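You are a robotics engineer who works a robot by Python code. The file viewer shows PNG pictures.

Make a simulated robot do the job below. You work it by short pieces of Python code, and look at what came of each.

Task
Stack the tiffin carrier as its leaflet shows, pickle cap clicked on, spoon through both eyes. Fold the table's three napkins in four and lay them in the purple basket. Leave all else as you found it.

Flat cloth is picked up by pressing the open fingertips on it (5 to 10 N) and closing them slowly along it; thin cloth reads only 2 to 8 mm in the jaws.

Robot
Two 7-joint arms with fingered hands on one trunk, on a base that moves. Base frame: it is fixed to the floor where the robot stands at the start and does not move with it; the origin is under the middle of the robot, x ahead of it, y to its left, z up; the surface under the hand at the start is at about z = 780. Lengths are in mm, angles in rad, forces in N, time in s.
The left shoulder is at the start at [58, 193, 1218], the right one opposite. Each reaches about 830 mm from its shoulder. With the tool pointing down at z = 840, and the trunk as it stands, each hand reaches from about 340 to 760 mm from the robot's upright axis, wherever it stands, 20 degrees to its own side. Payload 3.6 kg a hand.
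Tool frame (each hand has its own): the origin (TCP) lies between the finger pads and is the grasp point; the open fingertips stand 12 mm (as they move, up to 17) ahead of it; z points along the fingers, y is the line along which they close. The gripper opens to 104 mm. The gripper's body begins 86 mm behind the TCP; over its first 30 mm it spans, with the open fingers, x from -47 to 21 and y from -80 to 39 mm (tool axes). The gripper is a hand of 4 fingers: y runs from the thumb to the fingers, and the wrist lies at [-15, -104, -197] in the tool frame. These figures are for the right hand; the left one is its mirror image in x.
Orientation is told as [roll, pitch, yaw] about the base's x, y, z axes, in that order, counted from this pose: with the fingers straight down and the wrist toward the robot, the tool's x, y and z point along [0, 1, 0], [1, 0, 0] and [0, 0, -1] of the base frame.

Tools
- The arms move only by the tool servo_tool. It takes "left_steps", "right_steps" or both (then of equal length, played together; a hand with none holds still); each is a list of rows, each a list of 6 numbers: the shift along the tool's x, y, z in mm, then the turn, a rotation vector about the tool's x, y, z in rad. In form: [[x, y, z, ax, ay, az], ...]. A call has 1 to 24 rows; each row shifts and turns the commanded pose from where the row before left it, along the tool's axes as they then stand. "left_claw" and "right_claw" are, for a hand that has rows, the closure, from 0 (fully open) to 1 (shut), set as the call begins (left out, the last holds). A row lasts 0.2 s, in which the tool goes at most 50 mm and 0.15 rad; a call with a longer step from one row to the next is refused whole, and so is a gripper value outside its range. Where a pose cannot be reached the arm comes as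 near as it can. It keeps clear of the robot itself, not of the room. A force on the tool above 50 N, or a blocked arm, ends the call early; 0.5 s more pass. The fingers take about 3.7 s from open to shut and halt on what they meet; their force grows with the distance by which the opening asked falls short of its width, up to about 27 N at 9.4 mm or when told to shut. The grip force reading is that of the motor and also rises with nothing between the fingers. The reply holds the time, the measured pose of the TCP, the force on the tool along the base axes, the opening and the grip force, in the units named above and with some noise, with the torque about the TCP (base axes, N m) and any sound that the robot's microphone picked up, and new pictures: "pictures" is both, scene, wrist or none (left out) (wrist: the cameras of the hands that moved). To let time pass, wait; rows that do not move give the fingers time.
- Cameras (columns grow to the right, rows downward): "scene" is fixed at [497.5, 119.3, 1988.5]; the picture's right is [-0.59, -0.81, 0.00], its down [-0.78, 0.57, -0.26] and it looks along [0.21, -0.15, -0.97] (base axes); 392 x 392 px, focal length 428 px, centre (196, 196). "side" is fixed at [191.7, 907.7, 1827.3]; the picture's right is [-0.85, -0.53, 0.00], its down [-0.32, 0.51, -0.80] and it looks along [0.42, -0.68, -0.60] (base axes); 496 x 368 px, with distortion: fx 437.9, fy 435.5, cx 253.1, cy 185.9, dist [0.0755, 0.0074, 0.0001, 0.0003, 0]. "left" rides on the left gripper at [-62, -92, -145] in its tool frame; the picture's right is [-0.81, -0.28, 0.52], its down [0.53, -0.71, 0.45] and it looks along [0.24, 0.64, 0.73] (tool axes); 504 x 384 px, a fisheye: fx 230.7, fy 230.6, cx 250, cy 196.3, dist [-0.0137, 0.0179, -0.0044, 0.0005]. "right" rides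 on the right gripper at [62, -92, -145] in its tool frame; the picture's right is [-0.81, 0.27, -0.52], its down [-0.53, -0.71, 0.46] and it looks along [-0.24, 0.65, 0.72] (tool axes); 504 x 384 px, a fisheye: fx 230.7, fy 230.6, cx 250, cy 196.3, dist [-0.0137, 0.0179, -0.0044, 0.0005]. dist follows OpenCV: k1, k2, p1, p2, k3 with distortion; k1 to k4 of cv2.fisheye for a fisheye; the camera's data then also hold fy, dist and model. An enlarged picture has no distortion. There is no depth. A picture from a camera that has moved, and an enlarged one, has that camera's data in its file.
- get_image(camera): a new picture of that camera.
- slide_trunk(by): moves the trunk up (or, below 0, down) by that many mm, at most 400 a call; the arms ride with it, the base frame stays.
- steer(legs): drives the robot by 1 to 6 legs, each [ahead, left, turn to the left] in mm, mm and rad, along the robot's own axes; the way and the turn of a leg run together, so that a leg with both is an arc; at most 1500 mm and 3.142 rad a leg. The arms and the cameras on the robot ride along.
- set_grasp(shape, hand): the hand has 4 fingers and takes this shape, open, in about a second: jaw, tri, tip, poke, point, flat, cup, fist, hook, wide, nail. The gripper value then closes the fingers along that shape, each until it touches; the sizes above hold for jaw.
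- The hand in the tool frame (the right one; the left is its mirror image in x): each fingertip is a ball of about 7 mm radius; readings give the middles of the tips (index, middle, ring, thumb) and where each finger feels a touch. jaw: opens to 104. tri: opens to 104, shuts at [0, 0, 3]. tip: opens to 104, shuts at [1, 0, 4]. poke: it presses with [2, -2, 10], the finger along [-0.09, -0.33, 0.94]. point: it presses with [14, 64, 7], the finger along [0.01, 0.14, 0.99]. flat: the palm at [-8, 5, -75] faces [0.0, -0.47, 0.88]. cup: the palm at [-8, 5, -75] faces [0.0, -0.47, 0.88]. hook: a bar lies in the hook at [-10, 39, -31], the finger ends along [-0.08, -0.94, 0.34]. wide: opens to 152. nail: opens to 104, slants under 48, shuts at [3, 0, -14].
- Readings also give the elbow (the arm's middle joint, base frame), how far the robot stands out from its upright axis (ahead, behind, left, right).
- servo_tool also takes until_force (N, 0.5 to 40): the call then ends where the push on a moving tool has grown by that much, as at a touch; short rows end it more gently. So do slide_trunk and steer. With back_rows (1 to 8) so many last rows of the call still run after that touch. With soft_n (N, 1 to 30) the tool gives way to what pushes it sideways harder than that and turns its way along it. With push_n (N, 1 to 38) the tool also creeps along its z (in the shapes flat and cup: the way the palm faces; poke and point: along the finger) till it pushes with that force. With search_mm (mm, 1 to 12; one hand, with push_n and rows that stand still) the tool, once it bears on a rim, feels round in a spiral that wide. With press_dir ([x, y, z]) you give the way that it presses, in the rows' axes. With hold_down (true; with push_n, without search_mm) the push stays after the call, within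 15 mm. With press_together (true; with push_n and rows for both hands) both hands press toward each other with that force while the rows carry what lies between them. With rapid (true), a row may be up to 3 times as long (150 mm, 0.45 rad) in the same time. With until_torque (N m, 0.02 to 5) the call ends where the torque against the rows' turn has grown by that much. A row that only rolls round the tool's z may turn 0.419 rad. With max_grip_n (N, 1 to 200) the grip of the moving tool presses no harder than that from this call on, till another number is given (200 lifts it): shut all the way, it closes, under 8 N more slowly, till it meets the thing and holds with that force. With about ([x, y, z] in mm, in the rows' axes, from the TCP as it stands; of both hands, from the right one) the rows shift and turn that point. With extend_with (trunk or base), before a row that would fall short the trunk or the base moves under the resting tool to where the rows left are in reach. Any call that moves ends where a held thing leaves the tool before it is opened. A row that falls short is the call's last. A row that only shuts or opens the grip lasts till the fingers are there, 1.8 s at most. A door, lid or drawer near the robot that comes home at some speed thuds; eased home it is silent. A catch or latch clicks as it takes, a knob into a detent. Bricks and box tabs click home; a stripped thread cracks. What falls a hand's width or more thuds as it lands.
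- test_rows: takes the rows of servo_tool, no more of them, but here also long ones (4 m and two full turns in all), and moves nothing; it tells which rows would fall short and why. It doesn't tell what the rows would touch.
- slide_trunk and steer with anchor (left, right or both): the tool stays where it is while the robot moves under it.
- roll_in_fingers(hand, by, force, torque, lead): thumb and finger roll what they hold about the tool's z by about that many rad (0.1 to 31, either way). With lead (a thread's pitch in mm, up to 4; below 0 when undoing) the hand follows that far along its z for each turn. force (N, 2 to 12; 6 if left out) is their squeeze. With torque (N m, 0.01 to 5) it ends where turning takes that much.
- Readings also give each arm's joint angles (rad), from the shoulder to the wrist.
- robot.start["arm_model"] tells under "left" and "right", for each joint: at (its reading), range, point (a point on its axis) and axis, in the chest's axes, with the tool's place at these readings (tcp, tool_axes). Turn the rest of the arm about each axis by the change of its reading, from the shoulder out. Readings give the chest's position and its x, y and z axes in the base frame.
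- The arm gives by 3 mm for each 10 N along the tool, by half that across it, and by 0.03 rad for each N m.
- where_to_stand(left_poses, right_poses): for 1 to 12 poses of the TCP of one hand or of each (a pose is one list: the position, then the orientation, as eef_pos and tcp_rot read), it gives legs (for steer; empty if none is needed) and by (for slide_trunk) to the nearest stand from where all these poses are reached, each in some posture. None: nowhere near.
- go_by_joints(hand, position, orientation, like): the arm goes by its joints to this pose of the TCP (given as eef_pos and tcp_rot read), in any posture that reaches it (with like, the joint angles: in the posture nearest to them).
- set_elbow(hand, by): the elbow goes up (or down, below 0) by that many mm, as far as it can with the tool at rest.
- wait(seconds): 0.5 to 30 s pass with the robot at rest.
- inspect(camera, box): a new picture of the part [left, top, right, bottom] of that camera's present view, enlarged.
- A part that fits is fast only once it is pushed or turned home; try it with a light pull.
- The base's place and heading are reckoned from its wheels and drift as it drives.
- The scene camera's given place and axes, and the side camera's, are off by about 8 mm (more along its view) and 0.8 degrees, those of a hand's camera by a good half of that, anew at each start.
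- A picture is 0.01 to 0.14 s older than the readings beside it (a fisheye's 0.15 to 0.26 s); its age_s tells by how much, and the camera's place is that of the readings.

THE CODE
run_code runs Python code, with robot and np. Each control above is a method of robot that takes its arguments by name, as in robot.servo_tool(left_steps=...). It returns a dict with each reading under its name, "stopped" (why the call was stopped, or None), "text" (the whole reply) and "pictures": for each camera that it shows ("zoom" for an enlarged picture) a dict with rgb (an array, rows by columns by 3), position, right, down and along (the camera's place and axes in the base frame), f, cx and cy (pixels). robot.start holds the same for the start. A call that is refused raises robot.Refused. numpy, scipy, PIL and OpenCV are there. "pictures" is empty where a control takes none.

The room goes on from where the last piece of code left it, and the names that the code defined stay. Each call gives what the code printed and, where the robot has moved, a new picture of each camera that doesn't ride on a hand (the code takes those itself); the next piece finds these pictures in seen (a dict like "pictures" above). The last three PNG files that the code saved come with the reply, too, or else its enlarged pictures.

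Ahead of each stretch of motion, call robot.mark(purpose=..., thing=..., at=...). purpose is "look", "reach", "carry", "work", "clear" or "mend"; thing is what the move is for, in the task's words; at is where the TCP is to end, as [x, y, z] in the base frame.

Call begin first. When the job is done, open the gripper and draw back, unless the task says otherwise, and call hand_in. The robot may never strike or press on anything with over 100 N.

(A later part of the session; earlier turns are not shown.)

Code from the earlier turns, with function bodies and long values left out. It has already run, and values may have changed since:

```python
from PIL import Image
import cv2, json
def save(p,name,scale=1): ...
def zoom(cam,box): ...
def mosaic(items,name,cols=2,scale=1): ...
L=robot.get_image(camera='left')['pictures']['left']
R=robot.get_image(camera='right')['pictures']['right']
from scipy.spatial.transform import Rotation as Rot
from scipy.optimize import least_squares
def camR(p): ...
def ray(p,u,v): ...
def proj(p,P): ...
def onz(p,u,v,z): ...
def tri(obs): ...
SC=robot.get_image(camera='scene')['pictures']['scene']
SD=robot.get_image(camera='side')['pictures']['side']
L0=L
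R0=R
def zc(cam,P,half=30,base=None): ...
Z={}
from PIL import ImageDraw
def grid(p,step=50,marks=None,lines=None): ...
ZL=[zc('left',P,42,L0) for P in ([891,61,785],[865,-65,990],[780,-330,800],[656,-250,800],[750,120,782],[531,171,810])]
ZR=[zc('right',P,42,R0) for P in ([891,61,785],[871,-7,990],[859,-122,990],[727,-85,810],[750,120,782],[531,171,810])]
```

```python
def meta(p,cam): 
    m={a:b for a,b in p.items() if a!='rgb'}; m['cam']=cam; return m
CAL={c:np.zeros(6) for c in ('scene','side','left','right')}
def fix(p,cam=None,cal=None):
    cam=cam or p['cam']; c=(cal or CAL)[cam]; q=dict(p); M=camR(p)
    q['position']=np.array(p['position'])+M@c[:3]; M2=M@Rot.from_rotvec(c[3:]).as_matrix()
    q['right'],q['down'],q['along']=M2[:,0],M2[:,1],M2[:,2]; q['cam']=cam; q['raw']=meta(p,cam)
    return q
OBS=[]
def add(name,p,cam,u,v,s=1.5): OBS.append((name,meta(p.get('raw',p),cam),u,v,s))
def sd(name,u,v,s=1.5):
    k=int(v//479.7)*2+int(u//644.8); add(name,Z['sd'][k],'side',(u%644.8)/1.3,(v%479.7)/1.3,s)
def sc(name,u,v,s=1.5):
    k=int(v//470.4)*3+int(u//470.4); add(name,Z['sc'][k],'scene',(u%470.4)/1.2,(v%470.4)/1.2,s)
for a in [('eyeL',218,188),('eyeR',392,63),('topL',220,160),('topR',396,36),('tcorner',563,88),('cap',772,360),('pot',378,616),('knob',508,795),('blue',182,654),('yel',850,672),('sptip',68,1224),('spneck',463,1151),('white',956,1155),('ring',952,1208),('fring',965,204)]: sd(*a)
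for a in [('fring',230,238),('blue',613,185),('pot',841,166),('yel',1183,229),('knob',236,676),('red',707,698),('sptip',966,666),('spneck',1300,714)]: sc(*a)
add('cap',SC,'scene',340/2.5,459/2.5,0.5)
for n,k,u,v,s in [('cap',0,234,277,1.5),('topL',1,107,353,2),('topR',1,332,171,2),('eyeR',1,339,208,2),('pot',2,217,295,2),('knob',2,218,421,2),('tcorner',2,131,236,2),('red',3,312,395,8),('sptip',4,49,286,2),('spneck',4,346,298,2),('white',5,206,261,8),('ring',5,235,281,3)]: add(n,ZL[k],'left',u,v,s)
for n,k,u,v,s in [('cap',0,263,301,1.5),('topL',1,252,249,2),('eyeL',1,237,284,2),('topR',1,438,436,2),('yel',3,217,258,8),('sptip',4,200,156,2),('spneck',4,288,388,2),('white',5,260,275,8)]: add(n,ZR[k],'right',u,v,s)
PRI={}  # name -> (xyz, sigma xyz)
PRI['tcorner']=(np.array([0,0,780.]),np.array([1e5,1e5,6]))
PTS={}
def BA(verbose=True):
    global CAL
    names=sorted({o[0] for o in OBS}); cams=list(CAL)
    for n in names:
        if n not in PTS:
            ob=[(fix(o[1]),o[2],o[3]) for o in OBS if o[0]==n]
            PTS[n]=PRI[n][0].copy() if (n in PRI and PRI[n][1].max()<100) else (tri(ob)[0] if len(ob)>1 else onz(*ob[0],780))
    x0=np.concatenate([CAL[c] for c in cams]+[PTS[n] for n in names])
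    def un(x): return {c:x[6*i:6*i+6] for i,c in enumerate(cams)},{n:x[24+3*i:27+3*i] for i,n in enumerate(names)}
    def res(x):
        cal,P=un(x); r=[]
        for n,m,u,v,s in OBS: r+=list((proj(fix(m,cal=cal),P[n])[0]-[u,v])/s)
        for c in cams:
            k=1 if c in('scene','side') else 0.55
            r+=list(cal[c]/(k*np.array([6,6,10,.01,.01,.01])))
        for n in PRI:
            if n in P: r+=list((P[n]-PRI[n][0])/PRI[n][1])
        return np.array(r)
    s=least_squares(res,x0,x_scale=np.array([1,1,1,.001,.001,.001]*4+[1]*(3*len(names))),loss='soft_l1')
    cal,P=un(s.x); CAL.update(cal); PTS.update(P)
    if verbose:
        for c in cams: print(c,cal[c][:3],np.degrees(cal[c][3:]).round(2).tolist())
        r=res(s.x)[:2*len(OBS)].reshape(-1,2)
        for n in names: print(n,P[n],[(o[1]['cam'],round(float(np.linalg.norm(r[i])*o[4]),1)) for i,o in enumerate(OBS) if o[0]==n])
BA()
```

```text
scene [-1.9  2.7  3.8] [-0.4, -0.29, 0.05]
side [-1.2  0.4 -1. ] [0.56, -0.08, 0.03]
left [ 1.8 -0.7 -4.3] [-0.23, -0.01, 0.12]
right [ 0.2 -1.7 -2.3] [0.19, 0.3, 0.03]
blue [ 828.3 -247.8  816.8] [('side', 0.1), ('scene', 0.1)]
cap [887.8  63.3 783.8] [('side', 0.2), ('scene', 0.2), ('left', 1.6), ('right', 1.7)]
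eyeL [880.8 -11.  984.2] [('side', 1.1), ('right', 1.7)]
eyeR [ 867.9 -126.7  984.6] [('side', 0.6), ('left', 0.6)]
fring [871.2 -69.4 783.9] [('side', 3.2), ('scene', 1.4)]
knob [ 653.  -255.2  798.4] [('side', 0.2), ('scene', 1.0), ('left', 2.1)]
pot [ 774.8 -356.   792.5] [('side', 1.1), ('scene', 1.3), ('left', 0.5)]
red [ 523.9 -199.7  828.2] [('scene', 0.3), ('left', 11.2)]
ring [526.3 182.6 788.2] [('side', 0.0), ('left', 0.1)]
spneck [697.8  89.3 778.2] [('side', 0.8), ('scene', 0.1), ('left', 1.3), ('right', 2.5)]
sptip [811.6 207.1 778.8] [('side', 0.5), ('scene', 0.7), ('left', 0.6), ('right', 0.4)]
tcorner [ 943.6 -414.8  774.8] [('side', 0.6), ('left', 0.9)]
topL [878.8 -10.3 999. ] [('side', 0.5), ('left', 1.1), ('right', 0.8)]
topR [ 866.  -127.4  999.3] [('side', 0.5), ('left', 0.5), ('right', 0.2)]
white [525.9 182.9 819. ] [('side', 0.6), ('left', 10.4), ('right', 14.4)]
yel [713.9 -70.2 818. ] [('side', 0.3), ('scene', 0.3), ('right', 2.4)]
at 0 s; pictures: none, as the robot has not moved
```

```python
def img(cam): return fix(robot.get_image(camera=cam)['pictures'][cam],cam)
def zm(cam,box): return fix(zoom(cam,[int(round(b)) for b in box]),cam)
def zat(cam,P,half=30,base=None):
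    p=base if base is not None else img(cam)
    u,v=proj(p,P)[0]; H,W=p['rgb'].shape[:2]; hv=half*H/W if cam=='side' else half
    u=min(max(u,half),W-half); v=min(max(v,hv),H-hv)
    return zm(cam,[u-half,v-hv,u+half,v+hv])
a=zm('scene',[262,262,392,392]); b=zm('left',[370,270,504,384]); c=zm('right',[0,270,134,384]); d=zm('side',[330,200,496,368])
mosaic([grid(x) for x in (a,b,c,d)],'a.png',2)
SC=img('scene');SD=img('side');L0=img('left');R0=img('right')
print(tri([(SC,742/2.5,882/2.5),(L0,876/2,662/2),(R0,208/2,(1482-768)/2)]))
print(tri([(L0,800/2,706/2),(R0,122/2,(1432-768)/2)]))
for u,v in [(300,980),(550,845),(800,705),(897,655),(780,450)]: print(onz(SC,u/2.5,v/2.5,775))
for u,v in [(745,918),(865,775),(680,432),(0,885),(250,715)]: print(onz(SD,u/2.5,v/2.5,775))
```

```text
(array([116.8, -96.5, 140. ]), [3.2, 1.7, 3.1])
(array([122. ,  83.5, 167.1]), [4.7, 4.7])
[444.  412.7 775. ]
[399.  120.7 775. ]
[ 355.5 -192.3  775. ]
[ 334.2 -315.9  775. ]
[ 596.  -363.4  775. ]
[431.6 311.  775. ]
[394.9  79.3 775. ]
[ 925.2 -413.   775. ]
[1112.1  678.3  775. ]
[1067.6  390.9  775. ]
at 0 s; pictures: a.png
```

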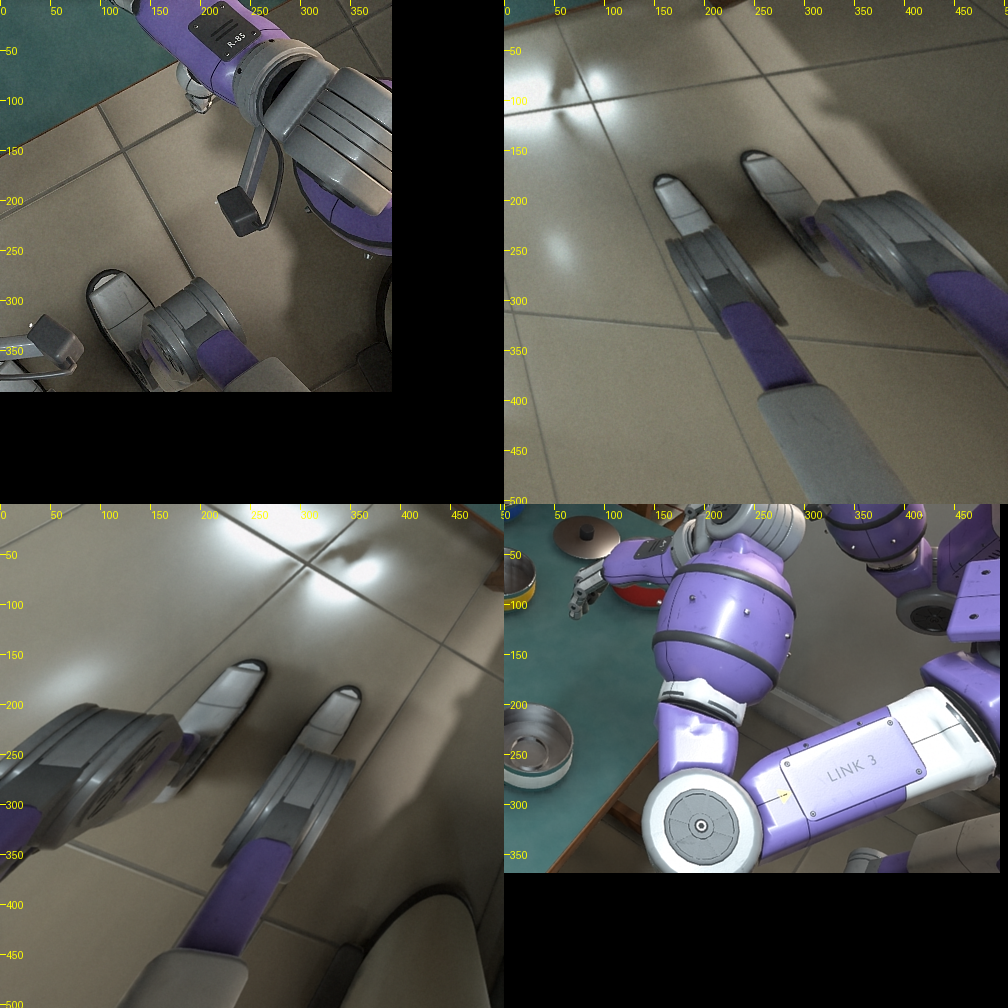

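```python
YAW=-0.150
n_=np.array([np.cos(YAW),np.sin(YAW),0]); t_=np.array([-np.sin(YAW),np.cos(YAW),0])
def nt(P): P=np.array(P,float); return np.array([P@n_,P@t_,P[2]])
def W(n,t,z): return n*n_+t*t_+np.array([0,0,z])
a=zm('side',[275,80,335,125]); b=zm('right',[400,60,480,140])
mosaic([grid(x) for x in (a,b)],'a.png',2); ZA,ZB=a,b
for k,v in PTS.items(): print(k,nt(v))
print('leaflet corner',nt(tri([(SD,527/2.5,401/2.5),(SC,271/2.5,414/2.5)])[0]))
R0m=np.array([[0,1,0],[1,0,0],[0,0,-1.]]).T
def RR(rpy): return Rot.from_euler('xyz',rpy).as_matrix()@R0m
def rpy_of(M): return Rot.from_matrix(M@R0m.T).as_euler('xyz')
AM=robot.start['arm_model']
def fk(h,q):
    m=AM[h]; Rm=np.eye(3); T=np.zeros(3); pts=[]
    for i in range(7):
        p=np.array(m['point'][i]); a=np.array(m['axis'][i]); a=a/np.linalg.norm(a)
        pts.append(Rm@p+T)
        Ri=Rot.from_rotvec(a*(q[i]-m['at'][i])).as_matrix()
        T=T+Rm@(p-Ri@p); Rm=Rm@Ri
    return Rm@np.array(m['tcp'])+T, Rm@np.array(m['tool_axes']).T, np.array(pts)
ST=robot.start
def chest(s): return np.array(s['chest position'],float),np.array(s['chest axes'],float).T
for h in ('left','right'):
    c,C=chest(ST); p,M,pts=fk(h,ST[h+'_joint angles']); print(c+C@p,ST[h+'_eef_pos'],rpy_of(C@M).round(3).tolist()); print(pts@C.T+c)
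print(robot.where_to_stand(right_poses=[list(W(856,-121,800))+[0,0,YAW],list(W(820,-236,785))+[0,0,YAW],list(W(580,60,1060))+[0,0,YAW],list(W(548,-119,805))+[0,0,YAW]],left_poses=[list(W(868,195,782))+[0,0,YAW],list(W(493,260,800))+[0,0,YAW],list(W(580,60,1060))+[0,0,YAW]])['text'])
```

```text
blue [ 856.  -121.2  816.8]
cap [868.4 195.2 783.8]
eyeL [872.6 120.7 984.2]
eyeR [877.1   4.4 984.6]
fring [871.8  61.6 783.9]
knob [ 683.8 -154.7  798.4]
pot [ 819.3 -236.3  792.5]
red [ 547.8 -119.2  828.2]
ring [493.1 259.1 788.2]
spneck [676.7 192.6 778.2]
sptip [771.6 326.1 778.8]
tcorner [ 995.  -269.1  774.8]
topL [870.4 121.1 999. ]
topR [875.3   3.5 999.3]
white [492.6 259.4 819. ]
yel [716.4  37.3 818. ]
leaflet corner [ 806.3  229.6 1158.9]
[ 425.4  143.5 1048.4] [425.1, 143.3, 1048.0] [0.0, -0.002, -0.001]
[[  58.   124.6 1217.9]
 [  58.   192.6 1217.9]
 [ 111.2  261.8 1184.3]
 [ 259.4  409.1 1114. ]
 [ 298.6  331.2 1155.7]
 [ 320.6  158.6 1245.5]
 [ 353.8  158.5 1201.6]]
[ 396.6 -137.7  952.5] [396.6, -137.4, 952.7] [-0.001, 0.001, -0.0]
[[  58.  -124.6 1217.9]
 [  58.  -192.6 1217.9]
 [  74.9 -211.  1127.7]
 [ 142.  -246.   920.9]
 [ 207.4 -214.3  984.5]
 [ 292.4 -152.6 1149.9]
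 [ 325.4 -152.6 1105.9]]
legs: [[225.0, 0.0, 0.0]]
by: 0.0
at 0 s; pictures: scene, side, a.png
```

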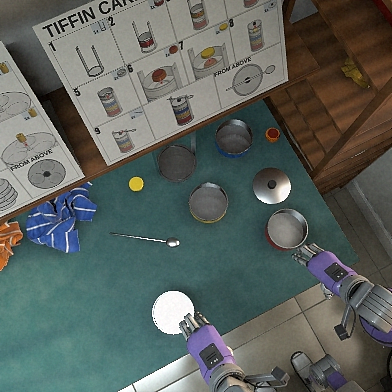

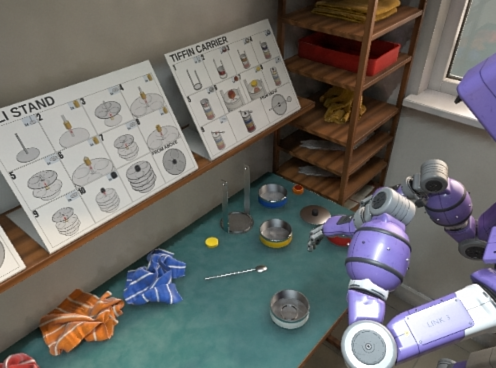

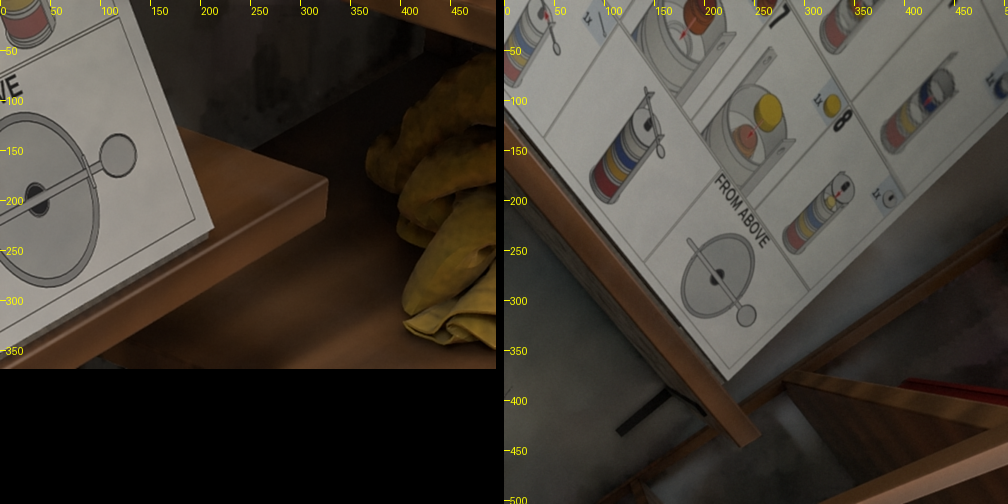

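```python
for nm,a,b in [('shT',(327,180),(256,436)),('shB',(327,216),(238,447)),('lfR',(214,229),(224,380))]:
    add(nm,ZA,'side',*a,3); add(nm,ZB,'right',*b,3)
add('lfR',SC,'scene',720/2.5,202/2.5,.7)
BA(False)
for k in ('shT','shB','lfR','cap','topL','topR','sptip','tcorner'): print(k,nt(PTS[k]))
def ik(h,P,M,c,C,q0=None,w=0.5):
    m=AM[h]; rg=np.array(m['range']); q0=np.array(m['at'] if q0 is None else q0,float); q0=np.clip(q0,rg[:,0]+.021,rg[:,1]-.021)
    Pc=C.T@(np.array(P)-c); Mc=C.T@M
    def res(q):
        p,Mq,_=fk(h,q); return np.concatenate([p-Pc,300*Rot.from_matrix(Mq@Mc.T).as_rotvec(),w*(q-q0)])
    s=least_squares(res,q0,bounds=(rg[:,0]+.02,rg[:,1]-.02))
    r=res(s.x); pts=fk(h,s.x)[2]@C.T+c
    return s.x,np.linalg.norm(r[:3]),np.linalg.norm(r[3:6])/300,pts
def chest_at(n,t,yaw=YAW,dz=0):
    c,C=chest(robot.start); Rz=Rot.from_euler('z',yaw).as_matrix(); return W(n,t,dz)+Rz@c,Rz@C
def Mtool(z,y):
    z=np.array(z,float); z/=np.linalg.norm(z); y=np.array(y,float); y-=z*(y@z); y/=np.linalg.norm(y); return np.array([np.cross(y,z),y,z]).T
D=lambda yaw=0,pitch=0,roll=0: RR([roll,pitch,YAW+yaw])
tests=[('right','frame',W(875,3,920),Mtool(n_,-t_)),('right','frame2',W(600,20,920),Mtool(n_,-t_)),('right','blue',W(856,-121,800),D()),('right','pot',W(819,-236,785),D()),('right','red',W(548,-119,805),D()),('right','top',W(600,60,1045),D()),('right','bottom',W(600,60,810),D()),('left','cap',W(868,195,782),D()),('left','white',W(493,259,800),D()),('left','top',W(600,60,1045),D())]
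for n0 in (150,180,210):
    c,C=chest_at(n0,30)
    for h,nm,P,M in tests:
        q,e,er,pts=ik(h,P,M,c,C); print(n0,h,nm,round(e,1),round(er,3),q.round(2).tolist(),'elbow',nt(pts[3]))
```

```text
shT [ 800.1 -269.5 1155.3]
shB [ 798.2 -269.  1139.3]
lfR [ 802.2 -189.7 1162.4]
cap [868.6 195.2 783.8]
topL [870.8 121.1 999. ]
topR [875.8   3.4 999.3]
sptip [771.7 326.1 778.8]
tcorner [ 995.4 -269.2  774.8]
150 right frame 40.1 0.156 [0.98, -0.36, -0.28, 0.92, -1.57, -1.02, 2.98] elbow [387.9 -45.5 989.7]
150 right frame2 8.1 0.035 [0.45, -0.08, -0.96, 1.62, -1.57, -1.61, 2.98] elbow [ 235.9 -115.   909.5]
150 right blue 0.0 0.0 [1.29, 0.03, -0.26, 0.65, 0.12, -0.88, 0.17] elbow [ 467.  -166.  1041.7]
150 right pot 0.0 0.0 [1.11, 0.24, -0.14, 0.9, 0.3, -0.95, -0.05] elbow [ 426.5 -232.2 1004.4]
150 right red 0.0 0.0 [0.25, 0.28, -0.28, 2.22, -0.01, -1.38, 0.39] elbow [ 188.8 -240.2  915. ]
150 right top 0.0 0.0 [1.64, 0.27, -1.16, 2.08, 0.71, -1.99, 1.4] elbow [ 502.2 -220.4 1126.8]
150 right bottom 0.0 0.0 [0.58, -0.04, -0.67, 1.83, -0.32, -1.48, 0.63] elbow [ 284.4 -130.6  915.8]
150 left cap 1.5 0.002 [1.52, 0.06, -0.96, 0.2, 0.8, -0.58, 0.19] elbow [ 495.7  216.5 1093.7]
150 left white 0.0 0.0 [0.76, 1.25, -1.2, 2.34, 0.07, -1.07, 1.42] elbow [ 260.7  510.2 1105.2]
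150 left top 0.0 0.0 [1.56, 0.44, -1.04, 2.2, 0.72, -1.99, 1.3] elbow [ 481.3  332.5 1110.8]
180 right frame 32.2 0.133 [0.9, -0.35, -0.34, 1.02, -1.57, -1.07, 2.98] elbow [399.1 -47.5 975.1]
180 right frame2 7.4 0.031 [0.43, -0.03, -1.05, 1.67, -1.57, -1.7, 2.98] elbow [ 258.4 -128.2  907.2]
180 right blue 0.0 0.0 [1.13, 0.08, -0.26, 0.96, 0.11, -1.01, 0.2] elbow [ 465.2 -178.5 1002.8]
180 right pot 0.0 0.0 [0.98, 0.27, -0.13, 1.12, 0.3, -1.03, -0.0] elbow [ 425.2 -241.7  979.5]
180 right red 0.0 0.0 [0.16, 0.3, -0.28, 2.3, -0.04, -1.37, 0.42] elbow [ 189.9 -246.6  920. ]
180 right top 0.0 0.0 [1.73, 0.29, -1.26, 2.17, 0.81, -1.99, 1.57] elbow [ 537.3 -226.5 1151. ]
180 right bottom 0.0 0.0 [0.52, -0.02, -0.72, 1.92, -0.36, -1.51, 0.66] elbow [ 292.9 -137.6  910.5]
180 left cap 0.0 0.0 [1.38, 0.31, -1.07, 0.78, 0.64, -0.77, 0.56] elbow [ 497.4  293.4 1056.8]
180 left white 0.0 0.0 [0.73, 1.3, -1.26, 2.4, -0.04, -1.09, 1.51] elbow [ 281.1  515.5 1115.1]
180 left top 0.0 0.0 [1.65, 0.48, -1.15, 2.31, 0.81, -1.99, 1.47] elbow [ 515.1  342.8 1134.1]
210 right frame 25.8 0.112 [0.82, -0.33, -0.41, 1.11, -1.57, -1.12, 2.98] elbow [409.6 -51.4 961.5]
210 right frame2 7.0 0.027 [0.42, 0.01, -1.15, 1.71, -1.57, -1.8, 2.98] elbow [ 284.3 -140.6  905.8]
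210 right blue 0.0 0.0 [1.01, 0.11, -0.27, 1.17, 0.1, -1.11, 0.23] elbow [ 467.4 -187.8  977.6]
210 right pot 0.0 0.0 [0.87, 0.29, -0.11, 1.3, 0.3, -1.09, 0.03] elbow [ 425.8 -249.6  961.6]
210 right red 0.0 0.0 [0.06, 0.32, -0.29, 2.37, -0.08, -1.34, 0.44] elbow [ 190.5 -253.6  928.3]
210 right top 32.8 0.104 [0.65, -0.38, -0.66, 2.31, -0.63, -1.99, 0.2] elbow [356.3 -29.9 948.2]
210 right bottom 0.0 0.0 [0.45, 0.01, -0.76, 2.0, -0.4, -1.54, 0.68] elbow [ 301.6 -145.1  906.9]
210 left cap 0.0 0.0 [1.31, 0.42, -1.09, 1.04, 0.57, -0.86, 0.7] elbow [ 507.2  327.6 1044.7]
210 left white 0.0 0.0 [0.69, 1.34, -1.33, 2.46, -0.15, -1.11, 1.58] elbow [ 302.3  519.6 1123.8]
210 left top 0.0 0.0 [1.74, 0.5, -1.25, 2.4, 0.9, -1.99, 1.63] elbow [ 549.5  346.6 1157.9]
at 0 s; pictures: none, as the robot has not moved
```

```python
from scipy.spatial.transform import Slerp
c,C=chest_at(160,60)
def track(h,wps,q0=None,c_=None,C_=None,N=8,show=True):
    q=np.array(AM[h]['at'] if q0 is None else q0); cc=c if c_ is None else c_; CC=C if C_ is None else C_
    p,M,_=fk(h,q); P0=cc+CC@p; M0=CC@M
    for nm,P,M in wps:
        sl=Slerp([0,1],Rot.from_matrix([M0,M])); worst=0
        for s in np.linspace(0,1,N+1)[1:]:
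            q,e,er,pts=ik(h,P0+(P-P0)*s,sl(s).as_matrix(),cc,CC,q); worst=max(worst,e)
        if show: print(h,nm,'err',round(e,1),round(er,3),'worst',round(worst,1),q.round(2).tolist(),'elbow',nt(pts[3]),'wrist',nt(pts[5]))
        P0,M0=P,M
    return q
up=np.array([0,0,1.])
for pd in (15,30):
    zz=n_*np.cos(np.radians(pd))-up*np.sin(np.radians(pd))
    print('pitch',pd)
    track('right',[('pre',W(780,3,930),Mtool(zz,t_)),('frame',W(875,3,910),Mtool(zz,t_)),('set',W(585,42,910),Mtool(zz,t_)),('back',W(530,30,930),Mtool(zz,t_)),('red',W(548,-119,900),D())])
    track('right',[('pre',W(780,3,930),Mtool(zz,-t_)),('frame',W(875,3,910),Mtool(zz,-t_)),('set',W(585,42,910),Mtool(zz,-t_))])
track('left',[('wait',W(600,450,900),D(-.7)),('white',W(493,259,800),D(-.2)),('pre',W(505,100,945),D()),('in',W(585,100,935),D()),('cap',W(868,195,782),D(0,-.15)),('spoon',W(690,210,780),D(-.62)),('ins0',W(585,-115,975),D()),('ins1',W(585,20,975),D())])
track('right',[('red',W(548,-119,805),D()),('pre',W(505,100,830),D()),('yel',W(716,37,800),D(.7)),('pre',W(505,100,870),D()),('blue',W(856,-121,800),D()),('pre',W(505,100,910),D()),('pot',W(819,-236,785),D(-.4)),('top',W(585,100,990),D()),])
```

```text
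pitch 15
right pre err 0.0 0.0 worst 0.0 [1.08, 0.67, -1.06, 1.71, 0.04, -0.27, -0.53] elbow [ 390.9 -306.6 1023. ] wrist [ 593.3 -101.4  995.6]
right frame err 0.0 0.0 worst 0.0 [1.33, 0.48, -1.24, 1.19, 0.14, -0.0, -0.51] elbow [ 453.2 -253.2 1049.6] wrist [ 688.3 -101.4  975.6]
right set err 0.0 0.0 worst 0.0 [0.46, 0.68, -0.9, 2.26, -0.42, -0.53, -0.53] elbow [ 248.6 -309.8  961.4] wrist [398.4 -62.4 975.7]
right back err 0.0 0.0 worst 0.0 [0.29, 0.75, -0.88, 2.44, -0.53, -0.59, -0.53] elbow [ 206.4 -328.5  973.7] wrist [343.4 -74.4 995.6]
right red err 0.0 0.0 worst 18.2 [1.53, 1.15, -1.62, 2.46, 0.45, -1.33, 1.48] elbow [ 356.8 -405.1 1149.8] wrist [ 443.5 -133.9 1097.2]
right pre err 0.0 0.0 worst 0.0 [0.68, -0.38, -0.32, 1.34, -1.51, -1.1, 2.69] elbow [320.7  -7.9 949.5] wrist [585.6 107.6 966.6]
right frame err 3.5 0.011 worst 3.5 [1.08, -0.38, -0.18, 0.71, -1.56, -1.05, 2.98] elbow [ 420.   -11.6 1011.2] wrist [678.  104.9 950.8]
right set err 0.0 0.0 worst 0.0 [0.11, -0.31, -0.69, 1.77, -1.73, -1.28, 2.77] elbow [154.2 -19.9 932.7] wrist [390.7 146.6 946.6]
pitch 30
right pre err 0.0 0.0 worst 0.0 [1.12, 0.63, -0.95, 1.72, 0.72, -0.53, -1.01] elbow [ 404.7 -298.1 1028.5] wrist [ 616.7 -101.5 1041.7]
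right frame err 0.0 0.0 worst 0.0 [1.38, 0.46, -1.14, 1.17, 1.3, -0.33, -1.53] elbow [ 464.9 -247.1 1062.6] wrist [ 711.7 -101.5 1021.7]
right set err 0.0 0.0 worst 0.0 [0.48, 0.59, -0.75, 2.33, 0.14, -0.8, -0.86] elbow [ 258.4 -290.6  950.4] wrist [ 421.7  -62.5 1021.7]
right back err 9.1 0.008 worst 9.1 [0.89, 0.9, -1.34, 2.49, -0.28, -0.88, -0.17] elbow [ 323.6 -358.6 1028.4] wrist [ 372.   -73.3 1033.5]
right red err 0.0 0.0 worst 21.0 [1.55, 1.15, -1.64, 2.46, 0.45, -1.33, 1.49] elbow [ 357.9 -405.  1151.9] wrist [ 443.5 -133.9 1097.2]
right pre err 0.0 0.0 worst 0.0 [0.76, -0.38, -0.34, 1.41, -1.25, -1.29, 2.34] elbow [342.2  -7.5 958.9] wrist [ 601.7  107.5 1015.7]
right frame err 0.0 0.0 worst 0.0 [1.16, -0.37, -0.24, 0.75, -1.22, -1.18, 2.63] elbow [ 435.8  -14.  1026.5] wrist [696.7 107.6 995.6]
right set err 0.0 0.0 worst 0.0 [0.2, -0.31, -0.74, 1.87, -1.49, -1.47, 2.4] elbow [178.2 -18.1 929.1] wrist [406.7 146.5 995.7]
left wait err 0.0 0.0 worst 0.0 [0.92, 1.5, -0.83, 1.73, 1.88, -0.72, -0.72] elbow [ 256.9  562.2 1188.2] wrist [ 529.6  528.7 1097.2]
left white err 0.0 0.0 worst 0.0 [0.51, 1.18, -0.92, 2.35, 0.11, -1.01, 1.12] elbow [ 249.3  531.7 1078.9] wrist [393.6 294.5 997.3]
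left pre err 5.0 0.009 worst 13.2 [0.28, -0.38, -0.52, 2.49, -0.65, -1.82, -0.02] elbow [205.2 122.9 932.9] wrist [ 405.6  110.6 1141.4]
left in err 0.0 0.0 worst 0.0 [0.49, -0.38, -0.33, 2.26, -0.5, -1.76, -0.0] elbow [268.9 127.6 935.1] wrist [ 480.5  114.9 1132.2]
left cap err 0.0 0.0 worst 0.0 [1.16, -0.1, 0.05, 0.76, -0.14, -0.71, 0.06] elbow [ 450.   223.8 1009.2] wrist [735.1 210.  961.4]
left spoon err 0.0 0.0 worst 0.0 [0.68, 0.14, -0.06, 1.58, 0.5, -1.29, -0.56] elbow [328.7 295.2 927.8] wrist [613.6 282.9 977.2]
left ins0 err 0.0 0.0 worst 0.0 [1.02, -0.38, -0.94, 1.69, -0.27, -1.97, 0.86] elbow [394.  114.6 998.3] wrist [ 480.5 -100.  1172.2]
left ins1 err 0.0 0.0 worst 0.0 [0.74, -0.29, -0.63, 2.12, -0.45, -1.99, 0.37] elbow [336.2 146.8 947.6] wrist [ 480.5   35.  1172.2]
right red err 0.0 0.0 worst 0.0 [0.19, 0.31, -0.18, 2.25, 0.06, -1.35, 0.34] elbow [ 180.8 -223.8  920.5] wrist [ 443.5 -134.  1002.3]
right pre err 0.0 0.0 worst 0.0 [0.24, -0.13, -0.75, 2.13, -0.59, -1.53, 0.53] elbow [187.4 -73.2 911.9] wrist [ 400.5   85.  1027.3]
right yel err 0.0 0.0 worst 0.0 [0.88, 0.1, -0.43, 1.44, 0.46, -1.2, -0.29] elbow [ 381.9 -151.8  951.6] wrist [645.8 -41.8 997.3]
right pre err 0.0 0.0 worst 0.0 [0.31, -0.15, -0.78, 2.21, -0.59, -1.69, 0.49] elbow [209.  -66.4 911.8] wrist [ 400.5   85.  1067.3]
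right blue err 0.0 0.0 worst 0.0 [1.22, 0.08, -0.18, 0.78, 0.13, -0.93, 0.09] elbow [ 463.7 -150.9 1024.4] wrist [ 751.5 -136.   997.3]
right pre err 0.0 0.0 worst 0.0 [0.42, -0.17, -0.82, 2.28, -0.58, -1.86, 0.48] elbow [240.9 -59.8 914.1] wrist [ 400.5   85.  1107.3]
right pot err 0.0 0.0 worst 0.0 [1.07, 0.19, -0.06, 0.98, -0.06, -1.03, 0.41] elbow [ 428.4 -188.6  992.6] wrist [ 716.9 -209.2  982.3]
right top err 0.0 0.0 worst 0.0 [0.73, -0.38, -0.59, 2.13, -0.54, -1.99, 0.27] elbow [329.3  -1.5 956.1] wrist [ 480.5   85.  1187.3]
at 0 s; pictures: none, as the robot has not moved
```

```python
STAND=0; OFF={0:np.zeros(4)}   # world = Rz(th)*(reported-c0)+c0+d
C0=np.array([600.,0,0])
def r2w(P,M=None,st=None,off=None):
    o=(off or OFF)[STAND if st is None else st]; Rz=Rot.from_euler('z',o[3]).as_matrix()
    Pw=(np.array(P,float)-C0)@Rz.T+C0+o[:3]
    return Pw if M is None else (Pw,Rz@M)
def w2r(P):
    o=OFF[STAND]; Rz=Rot.from_euler('z',o[3]).as_matrix(); return Rz.T@(np.array(P,float)-C0-o[:3])+C0
def fix(p,cam=None,cal=None,off=None):
    cam=cam or p['cam']; c=(cal or CAL)[cam]; q=dict(p); M=camR(p); st=p.get('stand',STAND if 'rgb' in p else 0)
    P=np.array(p['position'])+M@c[:3]; M2=M@Rot.from_rotvec(c[3:]).as_matrix()
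    if cam in('left','right'): P,M2=r2w(P,M2,st,off)
    q['position']=P; q['right'],q['down'],q['along']=M2[:,0],M2[:,1],M2[:,2]; q['cam']=cam; q['raw']=meta(p,cam); q['raw']['stand']=st
    return q
def refix(p): q=fix(p['raw']); q['rgb']=p['rgb']; return q
S=robot.start
def upd(r,show=True):
    global S; S=r
    if show: rep()
    return r
def pose(h): return r2w(S[h+'_eef_pos'],RR(S[h+'_tcp_rot']))
def rep(hs=('left','right')):
    for h in hs:
        P,M=pose(h); e=rpy_of(Rot.from_euler('z',-YAW).as_matrix()@M)
        print(h,'nt',nt(P),'rpy',e.round(3).tolist(),'F',nt(S[h+'_wrist_force']),'T',np.round(S[h+'_wrist_torque'],2).tolist(),'open',S[h+'_opening'],'g',S[h+'_grasp_force'],'q',np.round(S[h+'_joint angles'],2).tolist(),'el',nt(S[h+'_elbow']))
    print('t',S['clock'],'stopped:',S['stopped'],[ (k,v) for k,v in S.items() if k not in robot.start and k!='pictures'])
def mark(purpose,thing,at): robot.mark(purpose=purpose,thing=thing,at=[float(x) for x in w2r(at)])
def dense(P0,M0,wps,v,w,rnd):
    Ps=[P0];Ms=[M0]
    for P,M in wps: Ps.append(np.array(P,float)); Ms.append(Ms[-1] if M is None else M)
    Rs=Rot.from_matrix(Ms); s=[0]
    for i in range(len(wps)): s.append(s[-1]+max(np.linalg.norm(Ps[i+1]-Ps[i])/v,(Rs[i].inv()*Rs[i+1]).magnitude()/w,1e-3))
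    s=np.array(s); Ps=np.array(Ps); sl=Slerp(s,Rs)
    def at(x):
        k=min(rnd,x,s[-1]-x); xs=np.clip(x+np.linspace(-k,k,9),0,s[-1])
        return np.array([np.interp(xs,s,Ps[:,j]).mean() for j in range(3)]), sl(xs).mean().as_matrix()
    return at,s[-1]
def samples(P0,M0,wps,v=40,w=.12,rnd=.7,N=None,ease=1.5):
    at,T=dense(P0,M0,wps,v,w,rnd)
    n=N or max(2,int(np.ceil(T+ease)))
    sp=np.minimum(1,np.minimum(np.arange(n)+.5,n-np.arange(n)-.5)/max(ease,1e-3)); u=np.cumsum(sp)/sp.sum()
    return [at(min(x*T,T)) for x in u]
def torows(P0,M0,sm):
    rows=[]
    for P,M in sm:
        rows.append([float(x) for x in list(M0.T@(P-P0))+list(Rot.from_matrix(M0.T@M).as_rotvec())]); P0,M0=P,M
    return rows
def plan(L=None,R=None,v=40,w=.12,rnd=.7,ease=1.5,N=None):
    d={h:x for h,x in (('left',L),('right',R)) if x}
    n=N or max(len(samples(*pose(h),x,v,w,rnd,None,ease)) for h,x in d.items())
    return {h:torows(*pose(h),samples(*pose(h),x,v,w,rnd,n,ease)) for h,x in d.items()}
def test(L=None,R=None,**k):
    rows=plan(L,R,**k); n=len(next(iter(rows.values())))
    if n>24: rows=plan(L,R,**{**k,'N':24})
    print(n,'rows',robot.test_rows(**{h+'_steps':r for h,r in rows.items()})['text'])
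def go(L=None,R=None,lc=None,rc=None,v=40,w=.12,rnd=.7,ease=1.5,N=None,hold=0,show=True,**kw):
    rows=plan(L,R,v,w,rnd,ease,N)
    for h in rows: rows[h]=rows[h]+[[0]*6]*hold
    n=len(next(iter(rows.values())))
    for i in range(0,n,24):
        a={h+'_steps':r[i:i+24] for h,r in rows.items()}
        if lc is not None: a['left_claw']=float(lc)
        if rc is not None: a['right_claw']=float(rc)
        r=robot.servo_tool(**a,**kw); upd(r,False)
        if r['stopped']: break
    if show: rep(list(rows))
    return r
def grip(h,c,n=2,**kw):
    r=robot.servo_tool(**{h+'_steps':[[0]*6]*n,h+'_claw':float(c)},**kw); upd(r,False); rep([h]); print(S[h+'_fingertips']); return r
def drive(n,t,yaw=YAW,**kw):
    global STAND
    x,y,th=S['robot x, y, heading']; o=OFF[STAND]
    Pt=w2r(W(n,t,0)); dth=yaw-o[3]-th; ch=Pt[:2]-[x,y]; a=-(th+dth/2)
    b=np.array([[np.cos(a),-np.sin(a)],[np.sin(a),np.cos(a)]])@ch*((dth/2)/np.sin(dth/2) if abs(dth)>1e-4 else 1)
    r=robot.steer(legs=[[float(b[0]),float(b[1]),float(dth)]],**kw); STAND+=1; OFF[STAND]=o.copy(); upd(r); print('base',nt(r2w(list(S['robot x, y, heading'][:2])+[0])),S['robot x, y, heading'],S['stands out']); return r
mark('reach','tiffin frame',W(560,-70,952))
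r=drive(160,70); print(r['text'])
```

```text
left nt [ 594.   213.1 1047.7] rpy [0.0, 0.0, -0.005] F [-0.1 -0.  -0.4] T [-0.01, -0.03, 0.0] open 103.8 g 0.0 q [1.42, 0.83, -0.82, 2.42, 0.87, -1.87, 1.18] el [ 429.2  479.5 1114. ]
right nt [564.4 -67.5 952.5] rpy [0.0, 0.002, -0.004] F [ 0.2 -0.4 -0.1] T [0.05, 0.0, 0.04] open 103.8 g 0.1 q [0.6, 0.2, -0.27, 2.49, 0.05, -2.0, 0.35] el [ 309.6 -174.7  921. ]
t 1.9 stopped: None []
base [170.1  73.5   0. ] [179.2, 47.3, -0.157] [500.0, 260.0, 480.0, 310.0]
clock: 1.9
left_eef_pos: [619.2, 121.9, 1047.7]
left_tcp_rot: [0.0, 0.0, -0.155]
left_wrist_force: [-0.1, 0.0, -0.4]
left_wrist_torque: [-0.01, -0.03, 0.0]
left_opening: 103.8
left_grasp_force: 0.0
left_shape: jaw
left_fingertips: [[-6.0, 57.7, 2.7], [11.6, 59.4, 3.3], [28.0, 59.5, -0.2], [0.5, -58.8, 2.7]]
left_joint angles: [1.417, 0.833, -0.822, 2.424, 0.869, -1.874, 1.176]
left_elbow: [496.0, 410.0, 1114.0]
right_eef_pos: [548.0, -151.1, 952.5]
right_tcp_rot: [0.0, 0.002, -0.154]
right_wrist_force: [0.1, -0.4, -0.1]
right_wrist_torque: [0.05, 0.0, 0.04]
right_opening: 103.8
right_grasp_force: 0.1
right_shape: jaw
right_fingertips: [[5.3, 58.0, 2.8], [-10.4, 58.9, 4.2], [-28.6, 59.0, -0.1], [0.1, -58.2, 1.6]]
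right_joint angles: [0.595, 0.195, -0.272, 2.494, 0.054, -1.998, 0.353]
right_elbow: [280.0, -219.0, 921.0]
trunk travel left (down, up): [-448.0, 89.0]
robot x, y, heading: [179.2, 47.3, -0.157]
stands out: [500.0, 260.0, 480.0, 310.0]
chest position: [216.5, 39.4, 1225.8]
chest axes: [[0.9059, -0.1406, -0.3995], [0.1533, 0.9882, -0.0002], [0.3948, -0.061, 0.9167]]
at 2 s; pictures: scene, side
```

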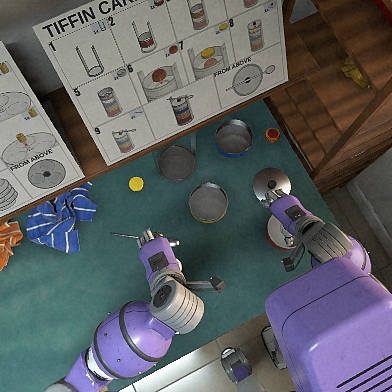

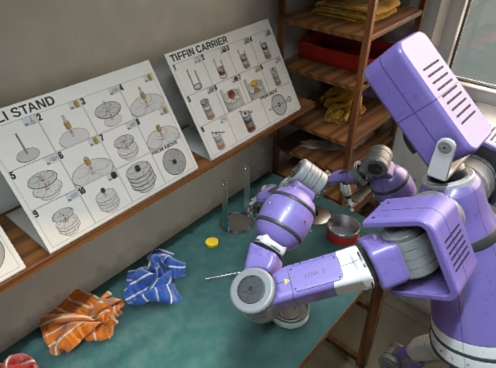

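```python
def lm(cam,names,half=36,fn='a.png',cols=3):
    b=img(cam); out={}
    for n in names:
        out[n]=zat(cam,PTS[n],half,b)
    ims=[]
    for n in names:
        g=grid(out[n],marks=[PTS[n]]); im=Image.fromarray(g); ImageDraw.Draw(im).text((200,20),n+' '+str(proj(out[n],PTS[n])[0].round()),fill=(255,255,255)); ims.append(np.array(im))
    mosaic(ims,fn,cols); return out
mosaic([img('left'),img('right')],'c.png',2,1.5)
ZL=lm('left',['cap','topR','pot','sptip','spneck','knob'],fn='a.png')
ZR=lm('right',['cap','topL','topR','sptip','spneck','fring'],fn='b.png')
```

```text
at 2 s; pictures: c.png, a.png, b.png
```

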